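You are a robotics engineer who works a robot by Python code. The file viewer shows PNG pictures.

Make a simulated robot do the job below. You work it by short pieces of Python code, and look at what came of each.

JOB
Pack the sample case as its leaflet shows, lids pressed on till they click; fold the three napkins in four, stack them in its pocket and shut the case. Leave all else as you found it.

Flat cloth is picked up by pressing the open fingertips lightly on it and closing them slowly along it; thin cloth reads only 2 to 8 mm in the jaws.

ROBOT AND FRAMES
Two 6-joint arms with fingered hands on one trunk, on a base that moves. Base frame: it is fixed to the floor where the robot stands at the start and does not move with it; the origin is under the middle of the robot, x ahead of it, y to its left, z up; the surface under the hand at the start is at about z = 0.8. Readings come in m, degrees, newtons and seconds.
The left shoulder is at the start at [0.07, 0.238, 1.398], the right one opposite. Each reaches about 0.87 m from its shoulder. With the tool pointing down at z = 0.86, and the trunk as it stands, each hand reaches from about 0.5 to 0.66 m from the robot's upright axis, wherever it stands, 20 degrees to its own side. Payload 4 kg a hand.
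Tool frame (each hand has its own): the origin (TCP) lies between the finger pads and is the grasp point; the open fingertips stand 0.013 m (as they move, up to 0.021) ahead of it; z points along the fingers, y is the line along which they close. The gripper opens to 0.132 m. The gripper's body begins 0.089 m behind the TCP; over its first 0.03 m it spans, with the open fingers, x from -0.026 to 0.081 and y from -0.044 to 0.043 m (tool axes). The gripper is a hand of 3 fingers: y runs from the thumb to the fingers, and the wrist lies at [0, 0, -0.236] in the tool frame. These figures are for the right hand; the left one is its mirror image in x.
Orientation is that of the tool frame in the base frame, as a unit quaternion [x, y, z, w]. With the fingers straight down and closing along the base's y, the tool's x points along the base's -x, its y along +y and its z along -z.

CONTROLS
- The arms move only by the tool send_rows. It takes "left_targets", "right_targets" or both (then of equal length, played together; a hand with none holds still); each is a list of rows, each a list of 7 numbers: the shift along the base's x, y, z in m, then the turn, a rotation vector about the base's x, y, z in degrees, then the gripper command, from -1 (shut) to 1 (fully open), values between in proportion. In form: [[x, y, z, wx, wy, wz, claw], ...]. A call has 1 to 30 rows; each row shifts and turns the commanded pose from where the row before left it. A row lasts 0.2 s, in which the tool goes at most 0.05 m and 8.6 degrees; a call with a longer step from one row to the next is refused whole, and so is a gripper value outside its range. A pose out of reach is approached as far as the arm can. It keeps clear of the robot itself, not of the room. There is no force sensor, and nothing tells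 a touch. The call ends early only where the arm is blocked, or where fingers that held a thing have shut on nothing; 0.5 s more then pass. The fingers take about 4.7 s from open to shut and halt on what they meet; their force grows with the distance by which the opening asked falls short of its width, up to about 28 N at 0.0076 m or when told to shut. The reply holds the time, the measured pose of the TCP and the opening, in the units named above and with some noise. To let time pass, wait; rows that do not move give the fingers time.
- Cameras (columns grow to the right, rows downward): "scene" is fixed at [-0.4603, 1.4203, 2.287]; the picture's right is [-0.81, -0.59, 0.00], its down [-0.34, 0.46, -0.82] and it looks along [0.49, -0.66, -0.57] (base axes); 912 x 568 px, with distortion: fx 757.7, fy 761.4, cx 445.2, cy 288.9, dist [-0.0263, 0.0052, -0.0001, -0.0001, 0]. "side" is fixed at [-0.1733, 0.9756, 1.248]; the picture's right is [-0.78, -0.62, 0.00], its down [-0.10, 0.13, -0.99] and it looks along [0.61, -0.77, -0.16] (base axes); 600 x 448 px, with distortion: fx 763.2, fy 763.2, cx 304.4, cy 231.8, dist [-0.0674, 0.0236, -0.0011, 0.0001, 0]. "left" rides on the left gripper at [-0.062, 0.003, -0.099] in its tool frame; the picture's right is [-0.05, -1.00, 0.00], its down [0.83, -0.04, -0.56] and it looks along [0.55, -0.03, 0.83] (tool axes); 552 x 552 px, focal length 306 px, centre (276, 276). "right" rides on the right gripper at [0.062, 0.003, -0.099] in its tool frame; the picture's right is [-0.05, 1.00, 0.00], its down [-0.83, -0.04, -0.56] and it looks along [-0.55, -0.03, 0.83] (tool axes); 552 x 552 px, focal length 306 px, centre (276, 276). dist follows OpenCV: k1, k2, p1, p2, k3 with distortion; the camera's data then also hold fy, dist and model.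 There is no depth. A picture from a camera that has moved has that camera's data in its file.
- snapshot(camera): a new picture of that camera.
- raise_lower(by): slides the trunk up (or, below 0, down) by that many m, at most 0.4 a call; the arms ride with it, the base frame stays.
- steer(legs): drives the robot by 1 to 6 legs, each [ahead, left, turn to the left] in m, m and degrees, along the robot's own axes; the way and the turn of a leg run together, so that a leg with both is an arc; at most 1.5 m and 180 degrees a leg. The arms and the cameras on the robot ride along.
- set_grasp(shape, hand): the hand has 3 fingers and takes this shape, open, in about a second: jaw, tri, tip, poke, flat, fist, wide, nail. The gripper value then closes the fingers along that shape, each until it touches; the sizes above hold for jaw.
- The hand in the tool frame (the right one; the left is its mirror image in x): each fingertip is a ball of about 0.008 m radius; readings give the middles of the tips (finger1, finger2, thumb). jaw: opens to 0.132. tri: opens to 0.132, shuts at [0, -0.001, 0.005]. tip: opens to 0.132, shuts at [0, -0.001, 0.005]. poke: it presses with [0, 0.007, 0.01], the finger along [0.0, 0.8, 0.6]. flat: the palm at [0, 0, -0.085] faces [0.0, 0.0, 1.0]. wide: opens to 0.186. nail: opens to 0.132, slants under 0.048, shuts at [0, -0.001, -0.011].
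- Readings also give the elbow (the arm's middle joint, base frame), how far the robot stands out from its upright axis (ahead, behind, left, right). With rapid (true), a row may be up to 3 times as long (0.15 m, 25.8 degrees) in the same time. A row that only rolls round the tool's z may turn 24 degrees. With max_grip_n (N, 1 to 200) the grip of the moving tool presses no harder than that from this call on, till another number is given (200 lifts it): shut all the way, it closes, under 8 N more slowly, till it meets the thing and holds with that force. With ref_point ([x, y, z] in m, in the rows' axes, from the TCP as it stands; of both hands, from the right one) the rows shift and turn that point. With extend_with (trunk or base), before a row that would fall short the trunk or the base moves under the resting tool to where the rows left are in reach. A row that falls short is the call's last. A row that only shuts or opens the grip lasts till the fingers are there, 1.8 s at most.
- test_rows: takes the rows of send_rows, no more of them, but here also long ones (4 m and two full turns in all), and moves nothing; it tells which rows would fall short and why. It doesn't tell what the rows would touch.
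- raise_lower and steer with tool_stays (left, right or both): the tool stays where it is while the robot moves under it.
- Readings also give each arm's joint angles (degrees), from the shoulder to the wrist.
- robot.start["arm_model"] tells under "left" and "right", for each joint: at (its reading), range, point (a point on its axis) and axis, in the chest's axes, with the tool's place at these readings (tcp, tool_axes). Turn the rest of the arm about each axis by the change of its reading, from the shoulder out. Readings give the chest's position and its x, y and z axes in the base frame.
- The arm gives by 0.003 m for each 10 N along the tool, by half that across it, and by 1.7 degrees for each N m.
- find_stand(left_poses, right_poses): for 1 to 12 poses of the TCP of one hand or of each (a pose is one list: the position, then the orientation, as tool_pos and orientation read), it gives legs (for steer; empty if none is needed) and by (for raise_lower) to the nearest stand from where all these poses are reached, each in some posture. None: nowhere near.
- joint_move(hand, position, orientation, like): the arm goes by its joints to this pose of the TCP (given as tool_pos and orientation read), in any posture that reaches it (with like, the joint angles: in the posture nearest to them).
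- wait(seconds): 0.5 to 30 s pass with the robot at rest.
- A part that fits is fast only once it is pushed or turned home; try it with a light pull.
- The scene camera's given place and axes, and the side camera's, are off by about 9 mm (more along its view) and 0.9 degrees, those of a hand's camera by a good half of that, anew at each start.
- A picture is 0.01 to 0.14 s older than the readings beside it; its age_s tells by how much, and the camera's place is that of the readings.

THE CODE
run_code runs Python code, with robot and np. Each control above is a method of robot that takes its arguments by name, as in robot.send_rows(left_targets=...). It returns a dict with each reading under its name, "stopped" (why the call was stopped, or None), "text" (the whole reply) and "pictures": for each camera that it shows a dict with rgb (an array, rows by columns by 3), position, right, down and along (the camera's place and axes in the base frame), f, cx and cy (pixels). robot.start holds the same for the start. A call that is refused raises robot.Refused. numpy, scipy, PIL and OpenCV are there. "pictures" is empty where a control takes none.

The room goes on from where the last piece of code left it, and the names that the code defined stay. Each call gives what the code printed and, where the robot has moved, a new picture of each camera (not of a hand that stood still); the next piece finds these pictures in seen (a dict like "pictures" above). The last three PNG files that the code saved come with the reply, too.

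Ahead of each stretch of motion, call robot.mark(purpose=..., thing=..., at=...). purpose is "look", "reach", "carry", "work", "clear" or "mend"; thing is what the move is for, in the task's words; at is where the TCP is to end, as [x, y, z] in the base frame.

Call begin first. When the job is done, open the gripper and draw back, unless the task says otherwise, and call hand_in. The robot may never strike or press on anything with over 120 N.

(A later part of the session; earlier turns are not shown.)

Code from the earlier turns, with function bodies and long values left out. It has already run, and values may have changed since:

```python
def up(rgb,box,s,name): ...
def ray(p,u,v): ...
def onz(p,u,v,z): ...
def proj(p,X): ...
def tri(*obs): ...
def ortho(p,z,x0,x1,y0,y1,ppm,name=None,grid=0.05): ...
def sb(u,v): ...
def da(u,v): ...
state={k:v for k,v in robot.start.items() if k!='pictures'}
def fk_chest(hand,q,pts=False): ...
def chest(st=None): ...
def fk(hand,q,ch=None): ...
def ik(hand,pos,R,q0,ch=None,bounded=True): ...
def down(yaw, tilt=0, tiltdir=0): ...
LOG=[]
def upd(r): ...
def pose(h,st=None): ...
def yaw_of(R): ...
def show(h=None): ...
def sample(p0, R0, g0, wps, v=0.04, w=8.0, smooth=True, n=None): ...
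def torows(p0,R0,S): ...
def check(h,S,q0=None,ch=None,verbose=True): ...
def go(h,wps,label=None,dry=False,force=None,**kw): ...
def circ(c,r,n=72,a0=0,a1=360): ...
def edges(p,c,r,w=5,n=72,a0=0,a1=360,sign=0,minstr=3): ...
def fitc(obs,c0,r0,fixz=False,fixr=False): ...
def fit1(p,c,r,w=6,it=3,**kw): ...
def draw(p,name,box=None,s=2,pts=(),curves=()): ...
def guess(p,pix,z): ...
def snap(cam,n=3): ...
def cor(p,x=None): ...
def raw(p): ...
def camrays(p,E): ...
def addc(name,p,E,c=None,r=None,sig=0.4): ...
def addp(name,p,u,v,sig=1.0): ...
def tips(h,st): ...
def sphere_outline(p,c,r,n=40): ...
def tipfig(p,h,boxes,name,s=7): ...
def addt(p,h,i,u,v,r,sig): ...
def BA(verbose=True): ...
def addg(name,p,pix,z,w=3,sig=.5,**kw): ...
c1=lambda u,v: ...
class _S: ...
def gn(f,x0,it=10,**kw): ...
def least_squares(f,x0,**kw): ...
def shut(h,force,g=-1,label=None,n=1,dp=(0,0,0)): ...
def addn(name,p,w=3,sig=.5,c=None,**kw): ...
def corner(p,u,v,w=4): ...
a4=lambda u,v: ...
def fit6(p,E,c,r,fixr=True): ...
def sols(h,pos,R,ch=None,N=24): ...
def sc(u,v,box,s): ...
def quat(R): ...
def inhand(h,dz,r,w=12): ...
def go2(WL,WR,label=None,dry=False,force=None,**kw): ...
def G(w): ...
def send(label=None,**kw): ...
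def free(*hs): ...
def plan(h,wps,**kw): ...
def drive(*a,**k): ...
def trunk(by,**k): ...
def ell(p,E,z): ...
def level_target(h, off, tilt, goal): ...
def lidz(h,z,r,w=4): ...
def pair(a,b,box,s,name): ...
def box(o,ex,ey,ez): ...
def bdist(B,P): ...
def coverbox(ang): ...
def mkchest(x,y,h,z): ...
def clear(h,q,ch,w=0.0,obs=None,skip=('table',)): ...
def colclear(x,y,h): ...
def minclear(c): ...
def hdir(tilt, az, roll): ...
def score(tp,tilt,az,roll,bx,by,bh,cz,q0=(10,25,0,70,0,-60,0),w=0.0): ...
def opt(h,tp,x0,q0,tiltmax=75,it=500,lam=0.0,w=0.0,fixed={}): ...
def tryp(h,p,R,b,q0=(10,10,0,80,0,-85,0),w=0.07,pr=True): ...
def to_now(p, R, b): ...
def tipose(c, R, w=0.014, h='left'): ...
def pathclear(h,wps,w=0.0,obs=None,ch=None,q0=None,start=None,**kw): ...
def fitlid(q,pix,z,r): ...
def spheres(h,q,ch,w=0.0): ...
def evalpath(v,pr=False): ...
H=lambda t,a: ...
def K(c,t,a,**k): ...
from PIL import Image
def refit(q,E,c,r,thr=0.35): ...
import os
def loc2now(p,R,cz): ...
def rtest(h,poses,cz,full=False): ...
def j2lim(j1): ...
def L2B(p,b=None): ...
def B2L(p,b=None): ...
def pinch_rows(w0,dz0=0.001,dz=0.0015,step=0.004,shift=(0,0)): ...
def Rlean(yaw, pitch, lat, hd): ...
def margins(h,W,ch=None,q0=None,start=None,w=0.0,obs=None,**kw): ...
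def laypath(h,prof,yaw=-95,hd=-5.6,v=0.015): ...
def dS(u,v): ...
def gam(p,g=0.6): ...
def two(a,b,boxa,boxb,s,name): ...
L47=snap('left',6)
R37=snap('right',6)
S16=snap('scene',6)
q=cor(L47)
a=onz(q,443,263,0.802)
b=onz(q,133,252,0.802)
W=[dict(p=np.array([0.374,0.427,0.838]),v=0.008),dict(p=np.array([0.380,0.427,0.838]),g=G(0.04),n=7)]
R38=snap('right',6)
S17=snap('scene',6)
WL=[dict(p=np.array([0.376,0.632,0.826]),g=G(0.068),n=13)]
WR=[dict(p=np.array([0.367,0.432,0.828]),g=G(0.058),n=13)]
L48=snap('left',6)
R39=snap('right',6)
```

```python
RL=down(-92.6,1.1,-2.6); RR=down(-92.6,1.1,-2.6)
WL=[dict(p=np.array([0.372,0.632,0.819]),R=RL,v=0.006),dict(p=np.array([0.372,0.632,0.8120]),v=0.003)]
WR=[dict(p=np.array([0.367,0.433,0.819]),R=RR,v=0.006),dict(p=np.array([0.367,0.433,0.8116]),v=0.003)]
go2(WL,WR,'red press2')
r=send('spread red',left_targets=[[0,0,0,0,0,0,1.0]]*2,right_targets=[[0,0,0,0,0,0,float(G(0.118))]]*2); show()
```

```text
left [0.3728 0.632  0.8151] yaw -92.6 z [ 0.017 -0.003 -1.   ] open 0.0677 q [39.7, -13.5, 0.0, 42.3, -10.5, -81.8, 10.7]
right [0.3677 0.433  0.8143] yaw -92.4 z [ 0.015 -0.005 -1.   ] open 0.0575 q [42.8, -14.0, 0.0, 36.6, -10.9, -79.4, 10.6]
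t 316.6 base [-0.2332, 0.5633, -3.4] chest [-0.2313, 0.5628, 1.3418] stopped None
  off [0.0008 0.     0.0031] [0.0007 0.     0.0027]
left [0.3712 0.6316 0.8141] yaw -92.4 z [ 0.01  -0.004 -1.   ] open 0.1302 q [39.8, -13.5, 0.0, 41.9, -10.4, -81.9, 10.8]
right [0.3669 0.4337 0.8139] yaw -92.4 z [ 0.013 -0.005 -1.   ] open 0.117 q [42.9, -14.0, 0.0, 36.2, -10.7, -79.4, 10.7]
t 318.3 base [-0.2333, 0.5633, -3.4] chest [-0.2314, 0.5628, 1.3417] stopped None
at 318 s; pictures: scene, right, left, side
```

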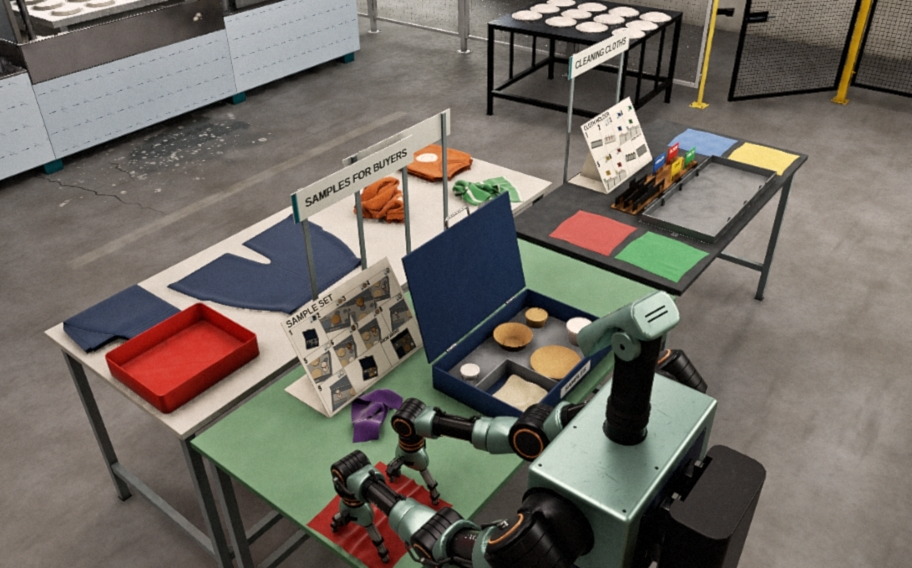

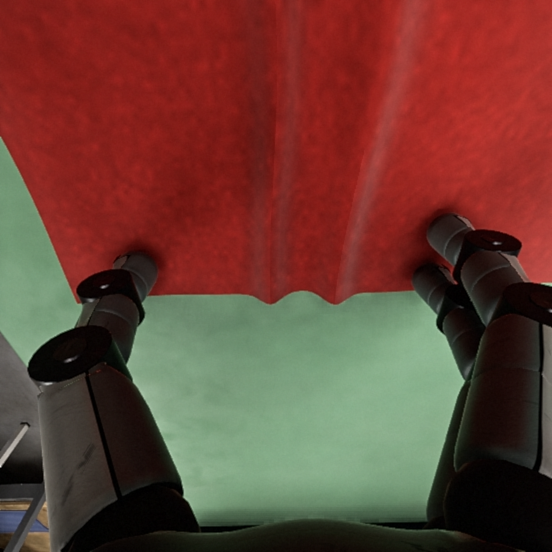

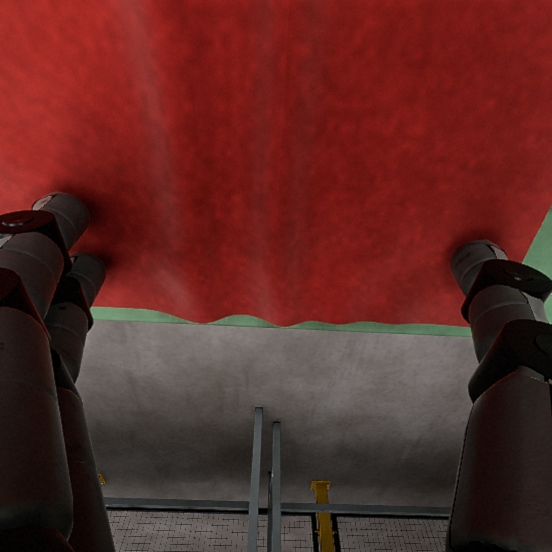

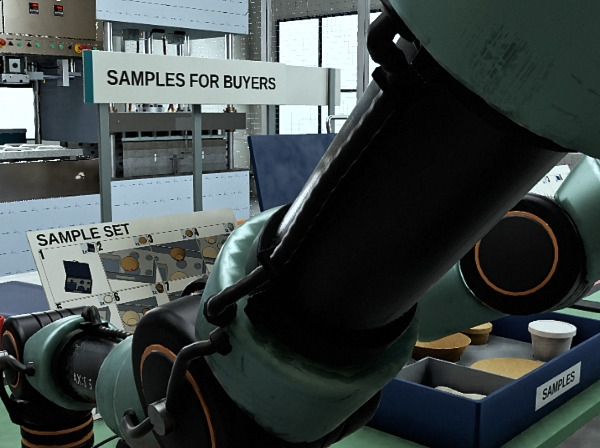

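```python
WL=[dict(p=np.array([0.372,0.632,0.83]),v=0.008),dict(p=np.array([0.378,0.636,0.842]),g=G(0.028),n=3)]
WR=[dict(p=np.array([0.367,0.433,0.83]),v=0.008),dict(p=np.array([0.376,0.433,0.842]),g=G(0.028),n=3)]
go2(WL,WR,'red narrow')
r=send('red narrow2',left_targets=[[0,0,0,0,0,0,float(G(0.028))]],right_targets=[[0,0,0,0,0,0,float(G(0.028))]]); show()
L49=snap('left',6); R40=snap('right',6)
a=ortho(gam(cor(L49)),0.802,0.22,0.54,0.56,0.70,2600,'/tmp/t1.png',0.02); b=ortho(gam(cor(R40)),0.802,0.22,0.54,0.37,0.51,2600,'/tmp/t2.png',0.02)
Image.fromarray(np.hstack([np.array(Image.open('/tmp/t1.png')),np.array(Image.open('/tmp/t2.png'))])).save('a.png'); os.remove('/tmp/t1.png'); os.remove('/tmp/t2.png')
```

```text
left [0.3785 0.6361 0.842 ] yaw -92.5 z [ 0.018 -0.002 -1.   ] open 0.0605 q [38.9, -13.6, 0.0, 48.8, -10.6, -87.2, 9.7]
right [0.3766 0.4329 0.8416] yaw -92.4 z [ 0.02  -0.006 -1.   ] open 0.0476 q [42.9, -14.4, 0.0, 41.6, -11.0, -84.2, 10.0]
t 320.2 base [-0.2332, 0.5633, -3.4] chest [-0.2294, 0.5628, 1.3416] stopped None
  off [0.0005 0.0001 0.    ] [ 0.0006 -0.0001 -0.0004]
left [0.3785 0.6361 0.8421] yaw -92.5 z [ 0.021 -0.002 -1.   ] open 0.0306 q [38.9, -13.6, 0.0, 48.8, -10.6, -87.2, 9.7]
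right [0.3765 0.4328 0.8414] yaw -92.4 z [ 0.02  -0.006 -1.   ] open 0.0296 q [42.8, -14.4, 0.0, 41.6, -11.0, -84.2, 10.0]
t 321.0 base [-0.2332, 0.5633, -3.4] chest [-0.2295, 0.5627, 1.3416] stopped None
at 321 s; pictures: scene, right, left, side, a.png
```

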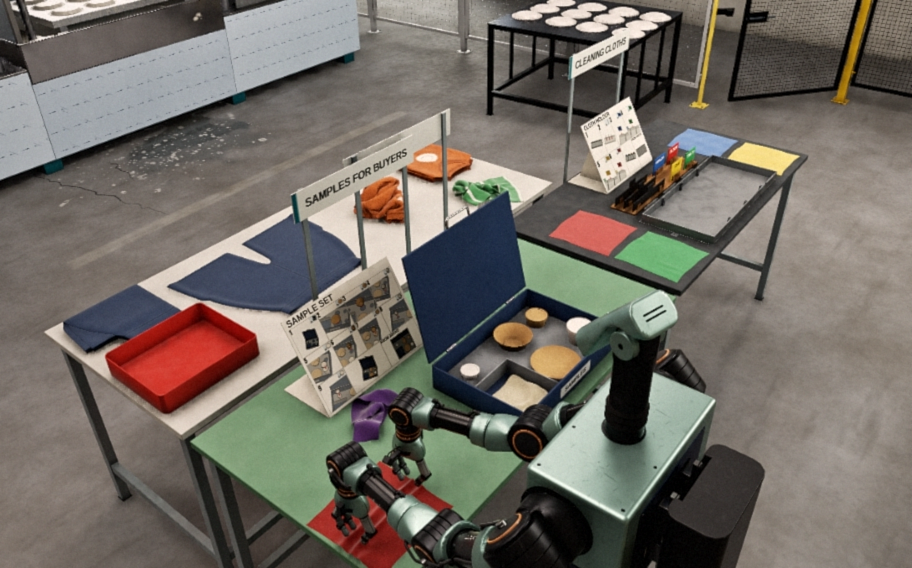

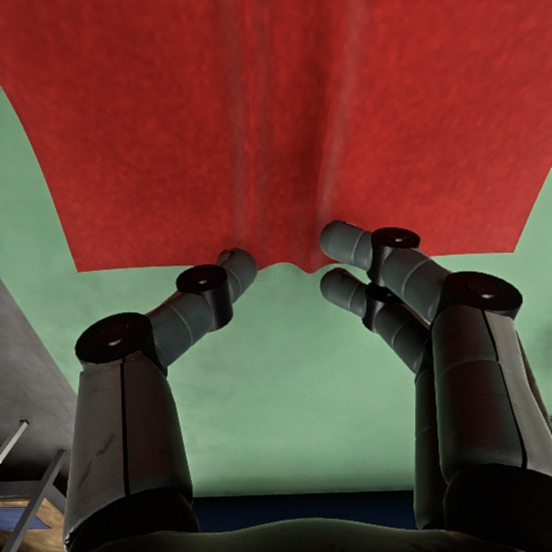

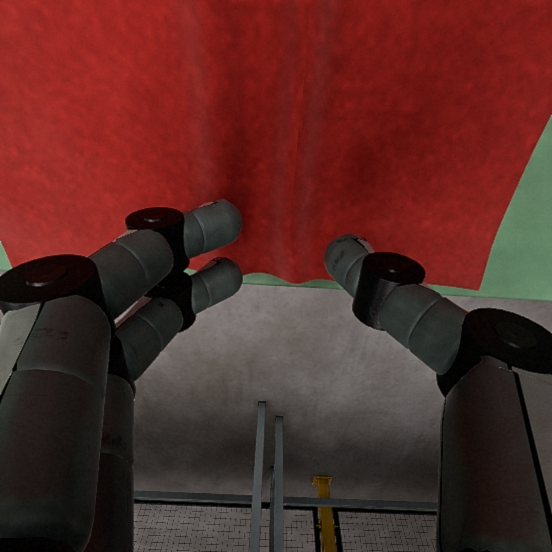

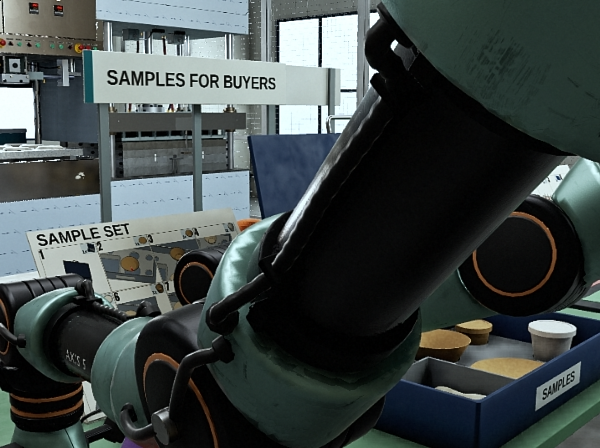

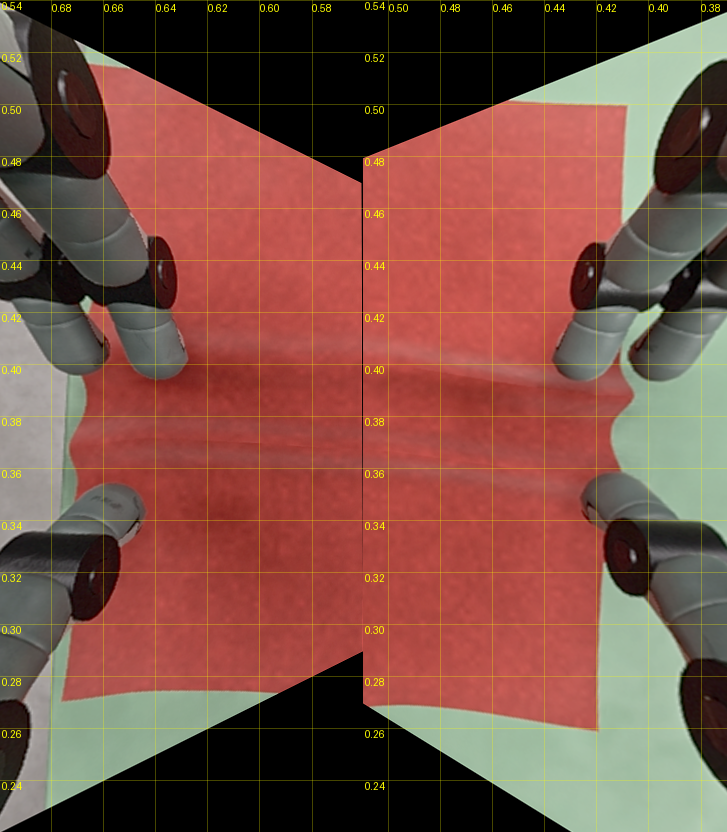

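```python
RL=down(-93.5,1.7,-3.5); RR=down(-93.5,1.7,-3.5)
WL=[dict(p=np.array([0.390,0.639,0.826]),R=RL,g=G(0.025),v=0.008),dict(p=np.array([0.390,0.639,0.8112]),v=0.004)]
WR=[dict(p=np.array([0.376,0.440,0.826]),R=RR,g=G(0.025),v=0.008),dict(p=np.array([0.376,0.440,0.8108]),v=0.004)]
margins('left',WL,w=0.025); margins('right',WR,w=0.025)
robot.mark(purpose='mend',thing='red napkin (pinch the middle line again)',at=[0.390,0.639,0.812])
go2(WL,WR,'red press3')
print([np.round(t[2],4) for t in tips('left',state)],[np.round(t[2],4) for t in tips('right',state)])
```

```text
left n 8 err 0.00 j2 margin min 2.6 at 0 j4 min 32 j6 -86.0 j7 10.0 10.0 {}
right n 7 err 0.00 j2 margin min 2.4 at 1 j4 min 28 j6 -83.0 j7 11.0 13.0 {}
left [0.3905 0.6391 0.8153] yaw -93.6 z [ 0.028 -0.004 -1.   ] open 0.0252 q [45.0, -12.1, 0.0, 33.3, -8.8, -77.4, 10.0]
right [0.3765 0.4403 0.8143] yaw -93.5 z [ 0.028 -0.007 -1.   ] open 0.0258 q [46.6, -14.4, 0.0, 29.4, -10.8, -75.6, 13.2]
t 323.1 base [-0.2333, 0.5633, -3.4] chest [-0.2322, 0.5628, 1.3418] stopped None
  off [0.0005 0.0001 0.0041] [0.0005 0.0003 0.0035]
[np.float64(0.8109), np.float64(0.8113), np.float64(0.81)] [np.float64(0.8102), np.float64(0.8103), np.float64(0.8099)]
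at 323 s; pictures: scene, right, left, side
```

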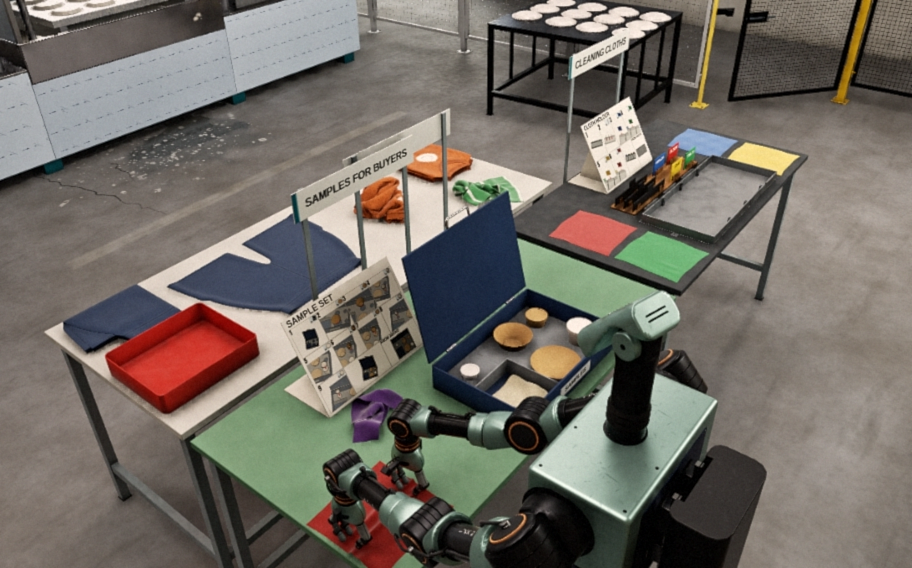

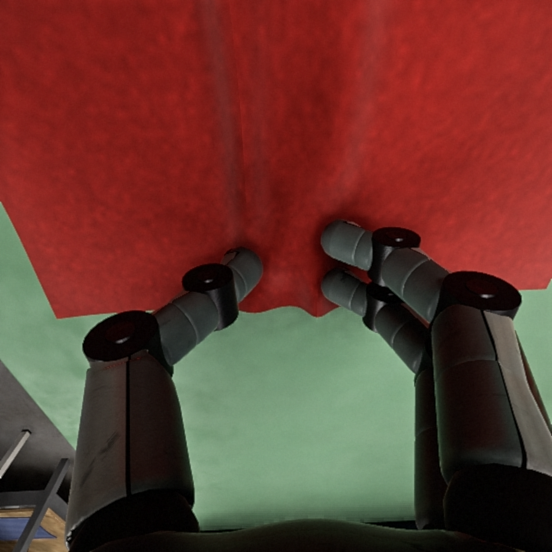

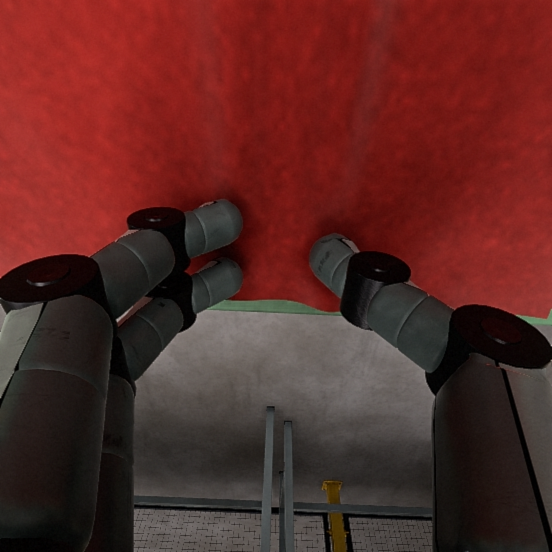

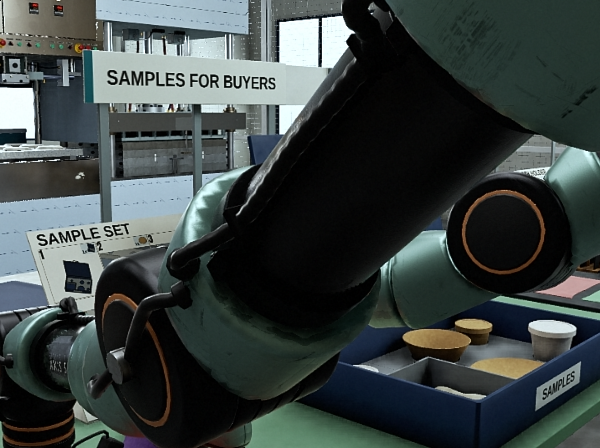

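```python
rows=[[0,0,0,0,0,0,-1.0]]
r=send('pinch red2',left_targets=rows,right_targets=rows); show()
print(state['left_fingertips'],state['right_fingertips'])
L50=snap('left',6); R41=snap('right',6)
def two(a,b,boxa,boxb,s,name):
    draw(a,'t1.png',boxa,s); A=np.array(Image.open('t1.png')); draw(b,'t1.png',boxb,s); B=np.array(Image.open('t1.png')); os.remove('t1.png')
    Image.fromarray(np.hstack([A,B])).save(name)
two(gam(L50),gam(R41),(196,130,396,340),(176,130,376,340),4,'a.png')
```

```text
left [0.3918 0.6386 0.8158] yaw -93.5 z [ 0.032 -0.005 -0.999] open 0.0 q [44.9, -12.1, 0.0, 33.6, -8.8, -77.3, 10.0]
right [0.3774 0.4409 0.8148] yaw -93.5 z [ 0.031 -0.007 -0.999] open 0.0 q [46.5, -14.4, 0.0, 29.7, -10.8, -75.6, 13.2]
t 325.3 base [-0.2332, 0.5633, -3.4] chest [-0.2322, 0.5629, 1.3417] stopped None
[[-0.012, 0.0036, 0.0062], [0.0121, 0.0049, 0.0056], [-0.0005, -0.0099, 0.0049]] [[0.0116, 0.0044, 0.0057], [-0.0124, 0.0052, 0.0061], [-0.0006, -0.0089, 0.0042]]
at 325 s; pictures: scene, right, left, side, a.png
```

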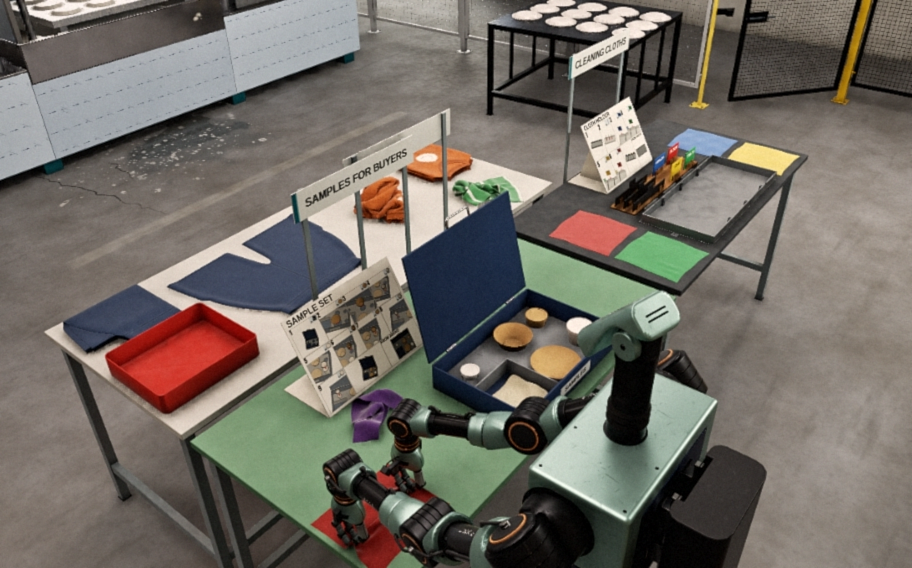

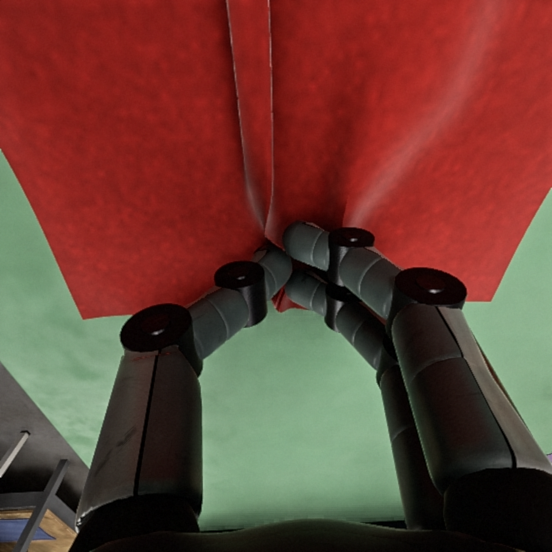

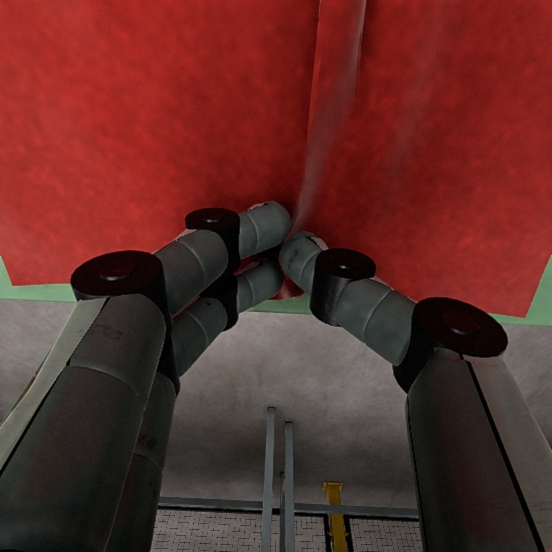

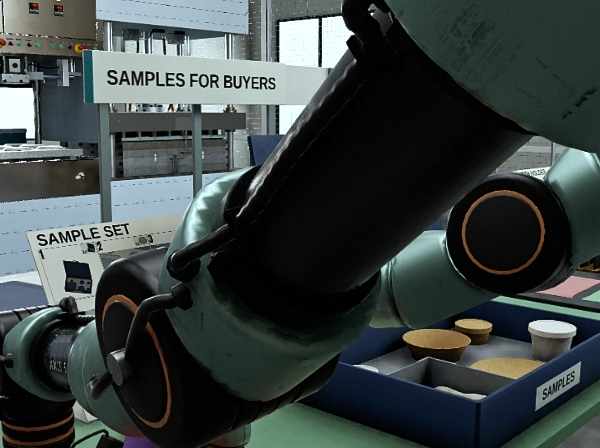

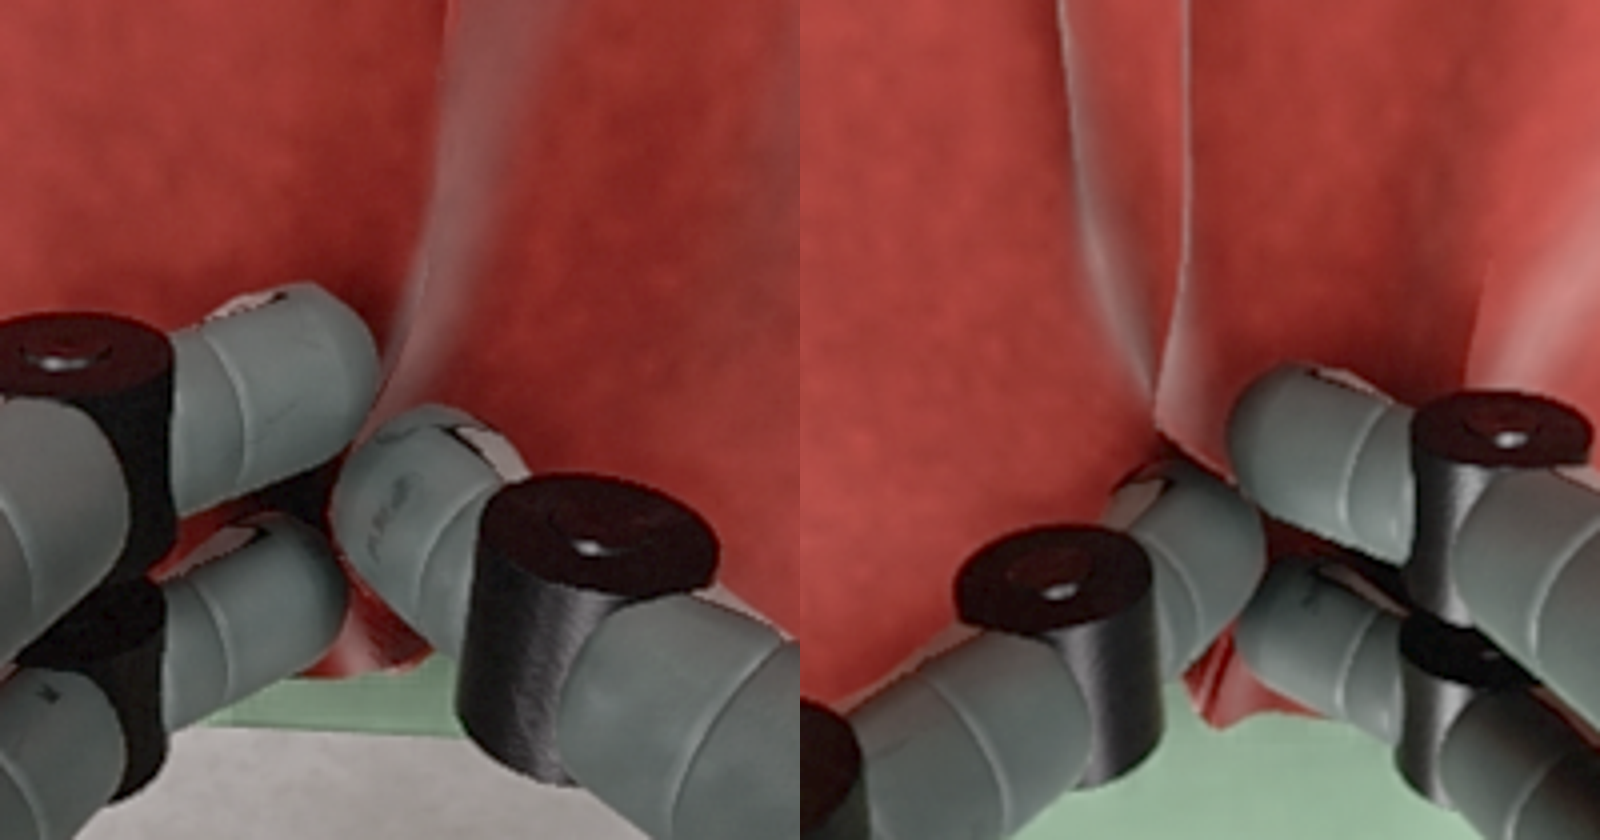

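```python
robot.mark(purpose='work',thing='red napkin (first fold)',at=[0.39,0.639,0.96])
trunk(0.05)
print(state['left_fingertips'],state['right_fingertips'])
```

```text
left [0.391  0.6392 0.8601] yaw -93.5 z [ 0.027 -0.005 -1.   ] open 0.0 q [44.2, -12.1, 0.0, 34.1, -8.9, -77.2, 9.9]
right [0.3775 0.4408 0.8599] yaw -93.5 z [ 0.028 -0.007 -1.   ] open 0.0 q [46.1, -14.4, 0.0, 29.9, -10.9, -75.4, 13.2]
t 326.6 base [-0.2332, 0.5633, -3.4] chest [-0.2284, 0.5626, 1.3915] stopped None
[[-0.0119, 0.0028, 0.0058], [0.0116, 0.0036, 0.005], [0.0004, -0.0073, 0.0046]] [[0.0116, 0.0044, 0.0057], [-0.0117, 0.0041, 0.005], [-0.0001, -0.0076, 0.0039]]
at 327 s; pictures: scene, right, left, side
```

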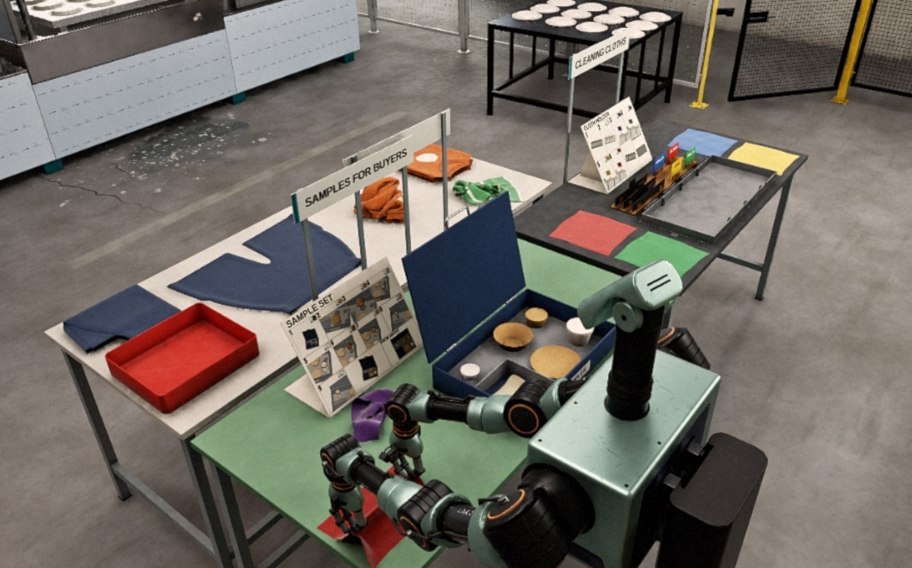

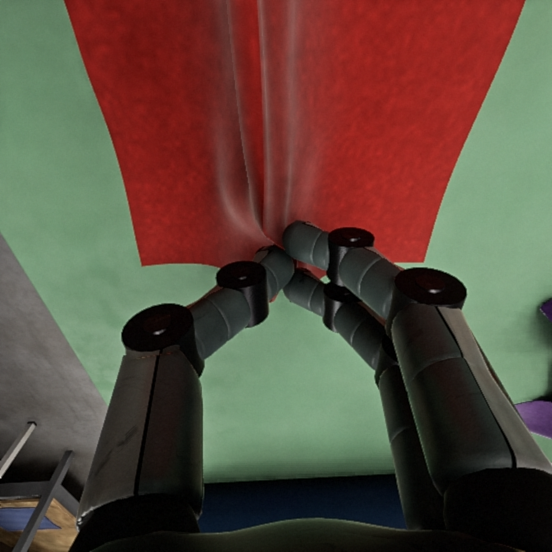

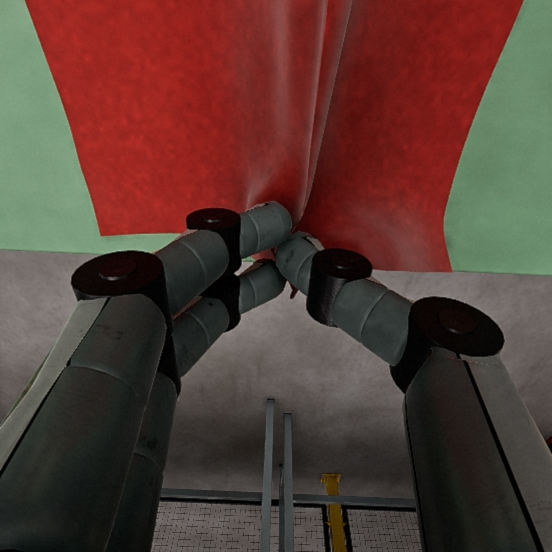

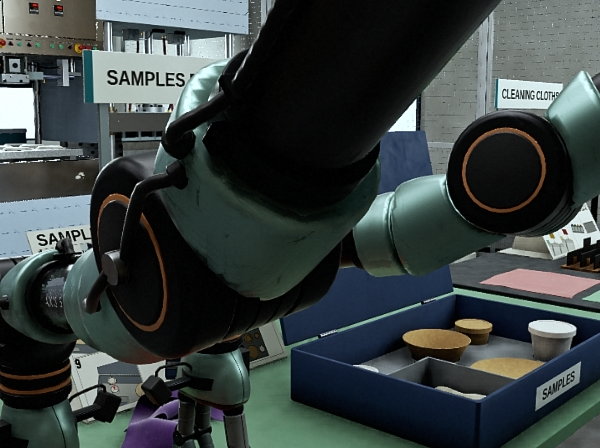

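```python
trunk(0.098)
hd=state['robot x, y, heading'][2]
def laypath(h,prof,yaw,hd,v=0.015,dy=0):
    p0=pose(h)[0]; a=np.radians(hd); f=np.array([np.cos(a),np.sin(a),0]); l=np.array([-f[1],f[0],0]); s=-1 if h=='left' else 1
    return [dict(p=np.r_[(p0+f*dx+l*dy)[:2],z],R=Rlean(yaw,pt,s*lt,hd),v=(vv or v)) for dx,z,pt,lt,vv in prof]
prof=[(0.075,0.955,24,1,0.025),(0.055,0.922,23,2,None),(0.015,0.893,19,4,None),(-0.035,0.868,12,7,None),(-0.085,0.843,5,9,None),(-0.118,0.824,0,11,0.01)]
WL=laypath('left',prof,-93.5,hd,dy=-0.0135); WR=laypath('right',prof,-93.5,hd,dy=-0.0135)
margins('left',WL); margins('right',WR);
go2(WL,WR,dry=True)
S18=snap('scene',5); draw(gam(S18),'a.png',(290,420,450,568),5.5)
```

```text
left [0.3911 0.6389 0.958 ] yaw -93.5 z [ 0.03  -0.005 -1.   ] open 0.0 q [44.3, -12.1, 0.0, 33.6, -8.9, -76.8, 10.0]
right [0.3775 0.4408 0.957 ] yaw -93.5 z [ 0.028 -0.007 -1.   ] open 0.0 q [46.4, -14.4, 0.0, 28.9, -10.9, -74.8, 13.3]
t 328.6 base [-0.2332, 0.5633, -3.4] chest [-0.2284, 0.5627, 1.4906] stopped None
left n 22 err 0.00 j2 margin min 1.2 at 16 j4 min 27 j6 -72.0 j7 2.0 13.0 {}
right n 22 err 0.00 j2 margin min 1.2 at 16 j4 min 29 j6 -71.0 j7 3.0 13.0 {}
left n 22 maxerr 0.00 qmin [ 25. -13.   0.  27. -14. -72.   2.] qmax [ 45.  -9.   0.  42.   3. -47.  13.] end [ 25.  -9.   0.  40.   3. -64.   2.]
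right n 22 maxerr 0.00 qmin [ 24. -14.   0.  29. -14. -71.   3.] qmax [ 46.  -9.   0.  43.   3. -48.  13.] end [ 24.  -9.   0.  41.   3. -65.   3.]
every row is in reach
left fingertips at the last pose, as now bent (base frame): [[0.273, 0.62, 0.821], [0.276, 0.644, 0.818], [0.263, 0.633, 0.821]]
right fingertips at the last pose, as now bent (base frame): [[0.263, 0.447, 0.822], [0.262, 0.423, 0.818], [0.25, 0.435, 0.822]]
at 331 s; pictures: scene, right, left, side, a.png
```

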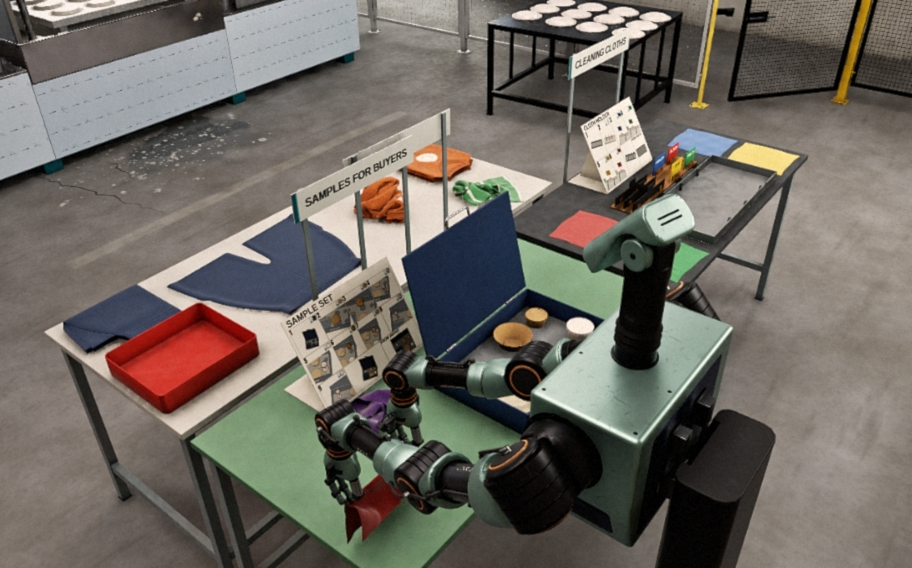

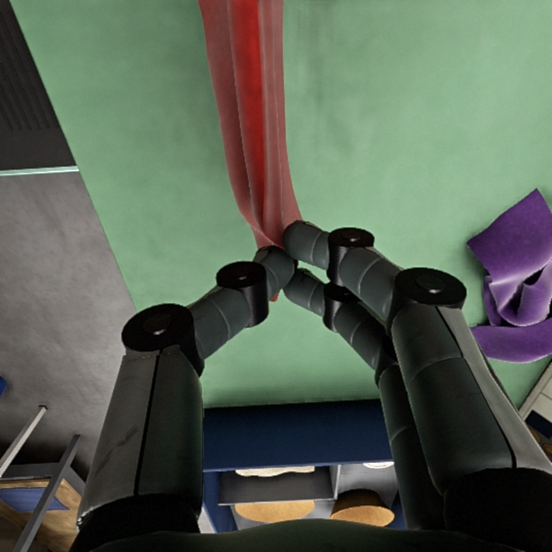

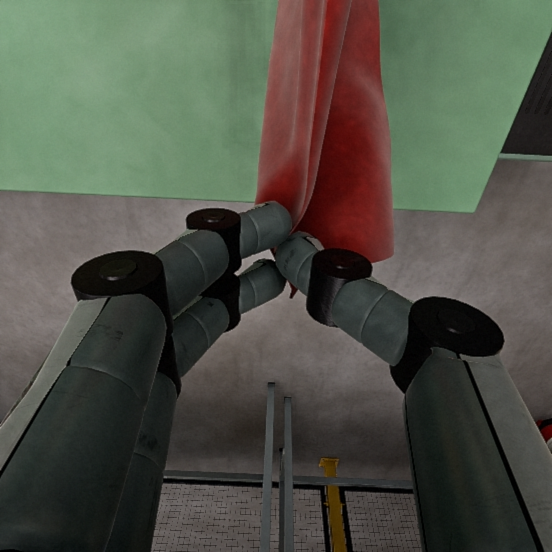

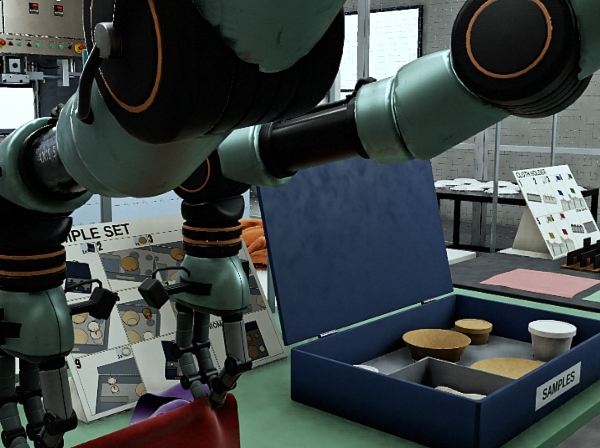

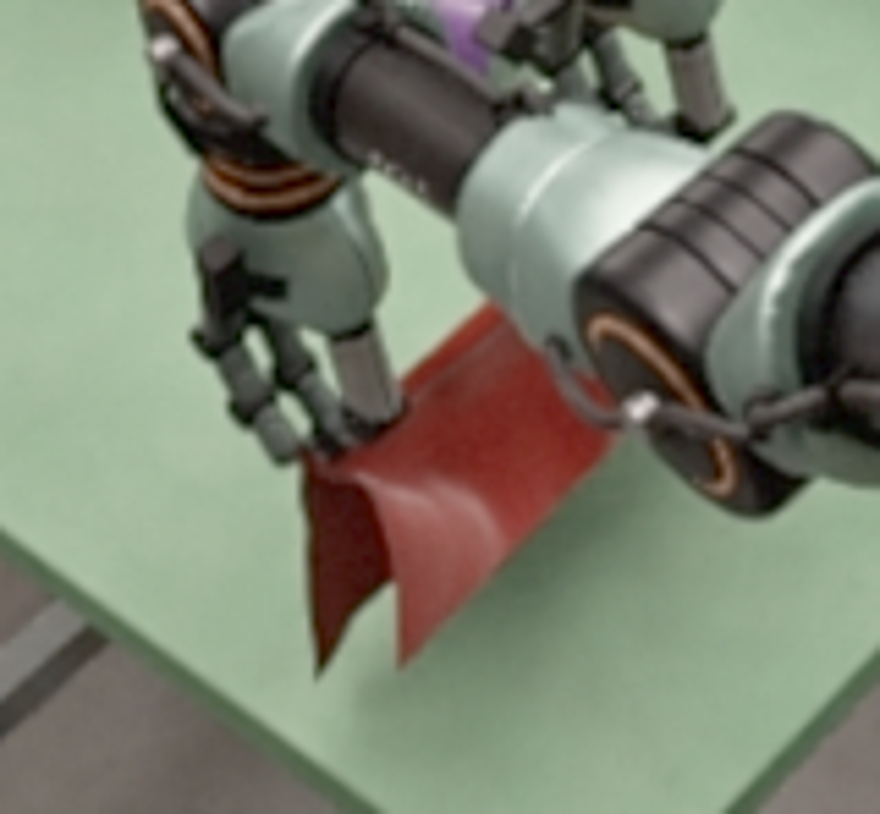

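```python
prof=[(0.10,0.955,36,1,0.025),(0.075,0.920,33,2,None),(0.028,0.892,25,4,None),(-0.03,0.868,15,7,None),(-0.085,0.843,6,9,None),(-0.122,0.824,0,11,0.01)]
WL=laypath('left',prof,-93.5,hd,dy=-0.0135); WR=laypath('right',prof,-93.5,hd,dy=-0.0135)
margins('left',WL); margins('right',WR);
SL,rl=plan('left',WL,n=25); SR,rr=plan('right',WR,n=25)
t=robot.test_rows(left_targets=rl,right_targets=rr)['text']; print(t[:200])
if t.startswith('every'):
    robot.mark(purpose='work',thing='red napkin (first fold, lay down)',at=[float(x) for x in WL[-1]['p']])
    send('lay red',left_targets=rl,right_targets=rr); show()
    S18=snap('scene',5); draw(gam(S18),'a.png',(310,420,470,568),5.5)
```

```text
left n 25 err 0.00 j2 margin min 0.8 at 18 j4 min 28 j6 -73.0 j7 2.0 17.0 {}
right n 25 err 0.00 j2 margin min 0.6 at 19 j4 min 30 j6 -71.0 j7 3.0 16.0 {}
every row is in reach
left fingertips at the last pose, as now bent (base frame): [[0.269, 0.62, 0.821], [0.272, 0.644, 0.818], [0.259, 0.633, 0.821]]
right fingertips at the last pose, as now bent (b
left [0.2674 0.6328 0.825 ] yaw -93.5 z [-0.007 -0.187 -0.982] open 0.0 q [22.5, -9.6, 0.0, 43.7, 2.1, -65.5, 2.5]
right [0.2542 0.4339 0.8259] yaw -93.5 z [ 0.016  0.195 -0.981] open 0.0 q [21.3, -9.3, 0.0, 45.7, 2.8, -66.1, 2.4]
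t 339.8 base [-0.2332, 0.5633, -3.4] chest [-0.2305, 0.5627, 1.4904] stopped None
at 340 s; pictures: scene, right, left, side, a.png
```

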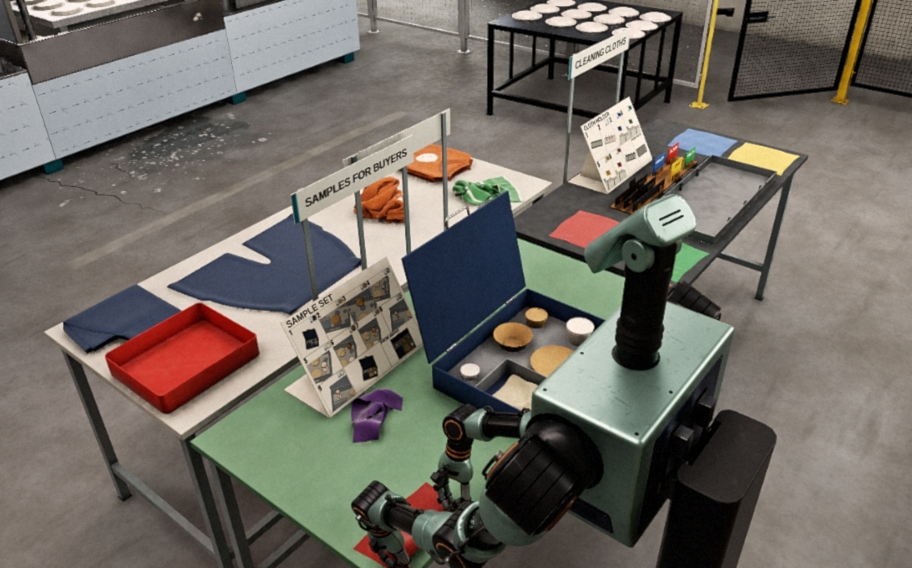

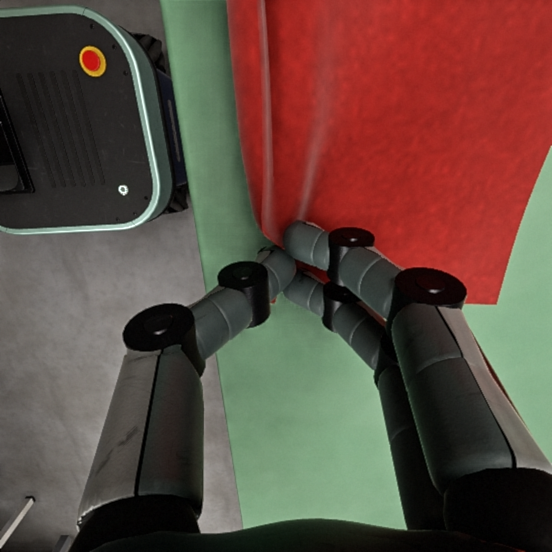

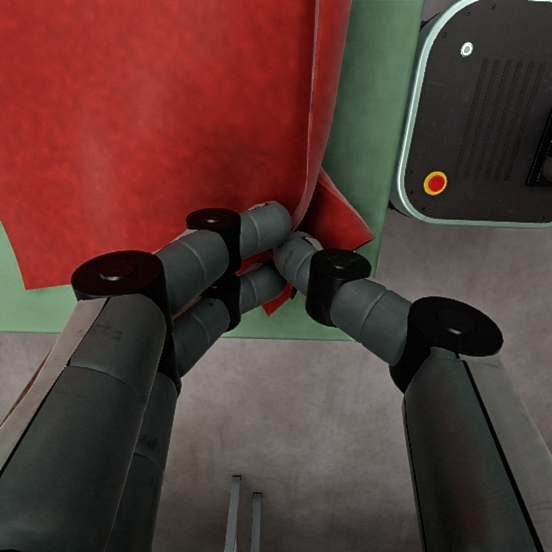

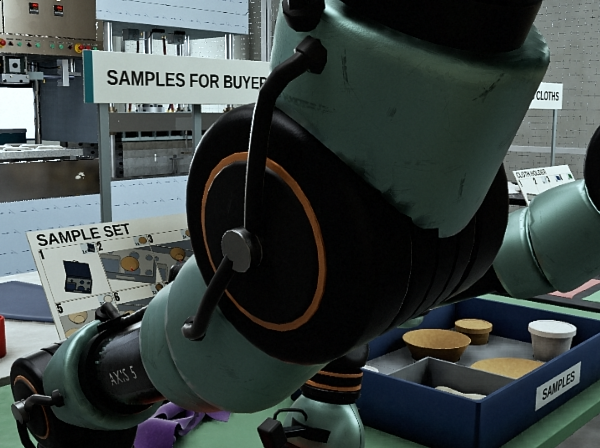

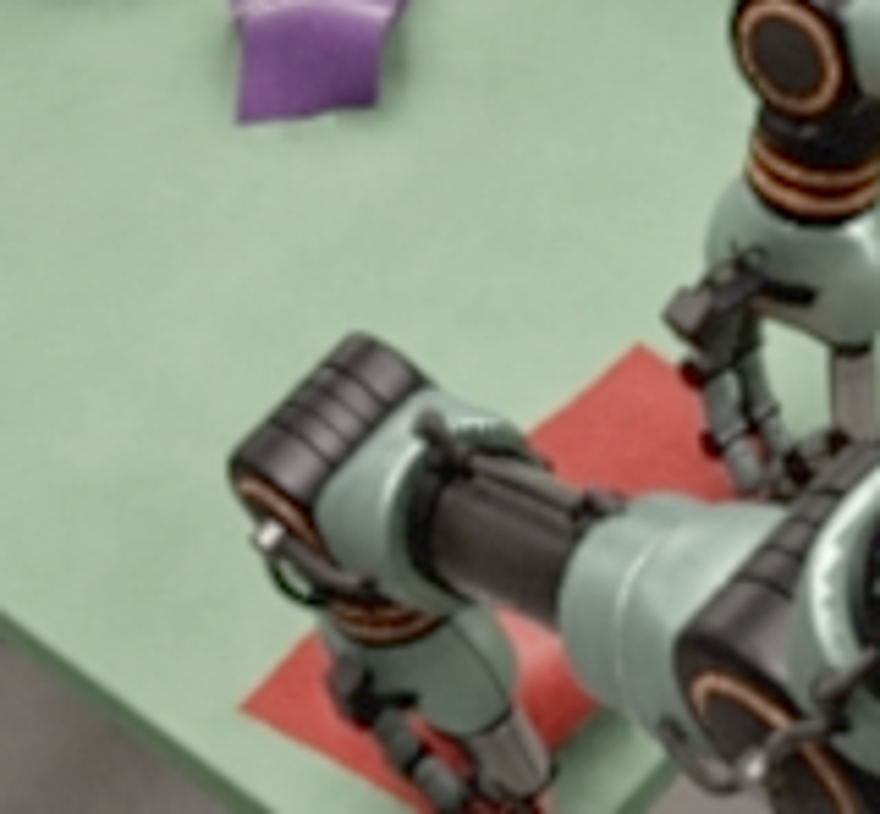

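```python
L51=snap('left',8); R42=snap('right',6)
draw(gam(L51,0.55),'a.png',(150,100,420,350),4)
ortho(gam(cor(L51)),0.804,0.2,0.42,0.52,0.70,4000,'b.png',0.02);
```

```text
at 342 s; pictures: a.png, b.png
```

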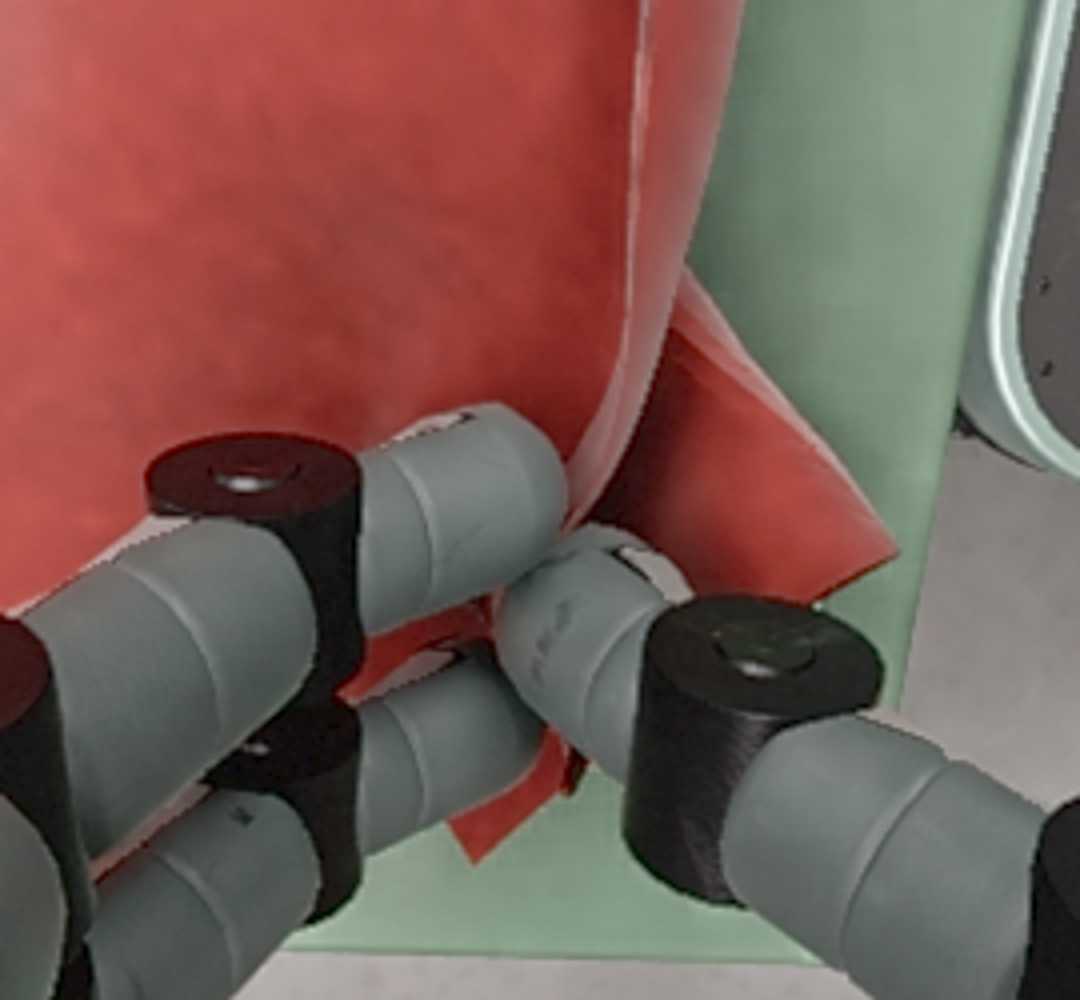

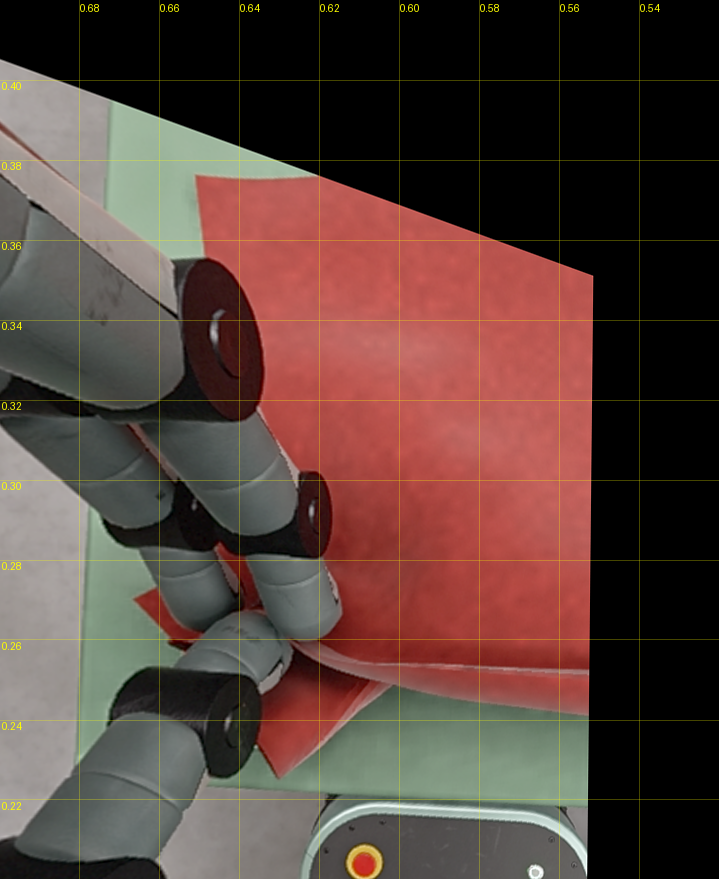

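```python
ims=[]
cands=[(lab,c,p) for lab,c,p,st in LOG if c in('left','right')]
best=[]
for lab,c,p in cands:
    p=dict(p); p['cam']=c
    uv=proj(p,np.array([[-0.7,0.56,0.0],[-0.7,0.56,0.3]])); d=(np.array([-0.7,0.56,0.1])-np.array(p['position']))@np.array(p['along'])
    if d>0 and (uv>10).all() and (uv<540).all(): best.append((lab,c,uv[0].round(),p))
print([(b[0],b[1],b[2]) for b in best])
sel=[b for b in best if b[2][1]<400][:6] or best[:6]
for b in sel:
    draw(b[3],'t1.png',None,1,curves=[np.array([[-0.45,0.3,0],[-0.72,0.3,0],[-0.72,0.82,0],[-0.45,0.82,0]])]); ims.append(np.array(Image.open('t1.png')))
if ims:
    os.remove('t1.png')
    while len(ims)%3: ims.append(ims[0]*0)
    Image.fromarray(np.vstack([np.hstack(ims[i:i+3]) for i in range(0,len(ims),3)])).save('a.png')
```

```text
[('start', 'left', array([230., 321.])), ('overplate', 'right', array([ 84., 371.]))]
at 342 s; pictures: a.png
```

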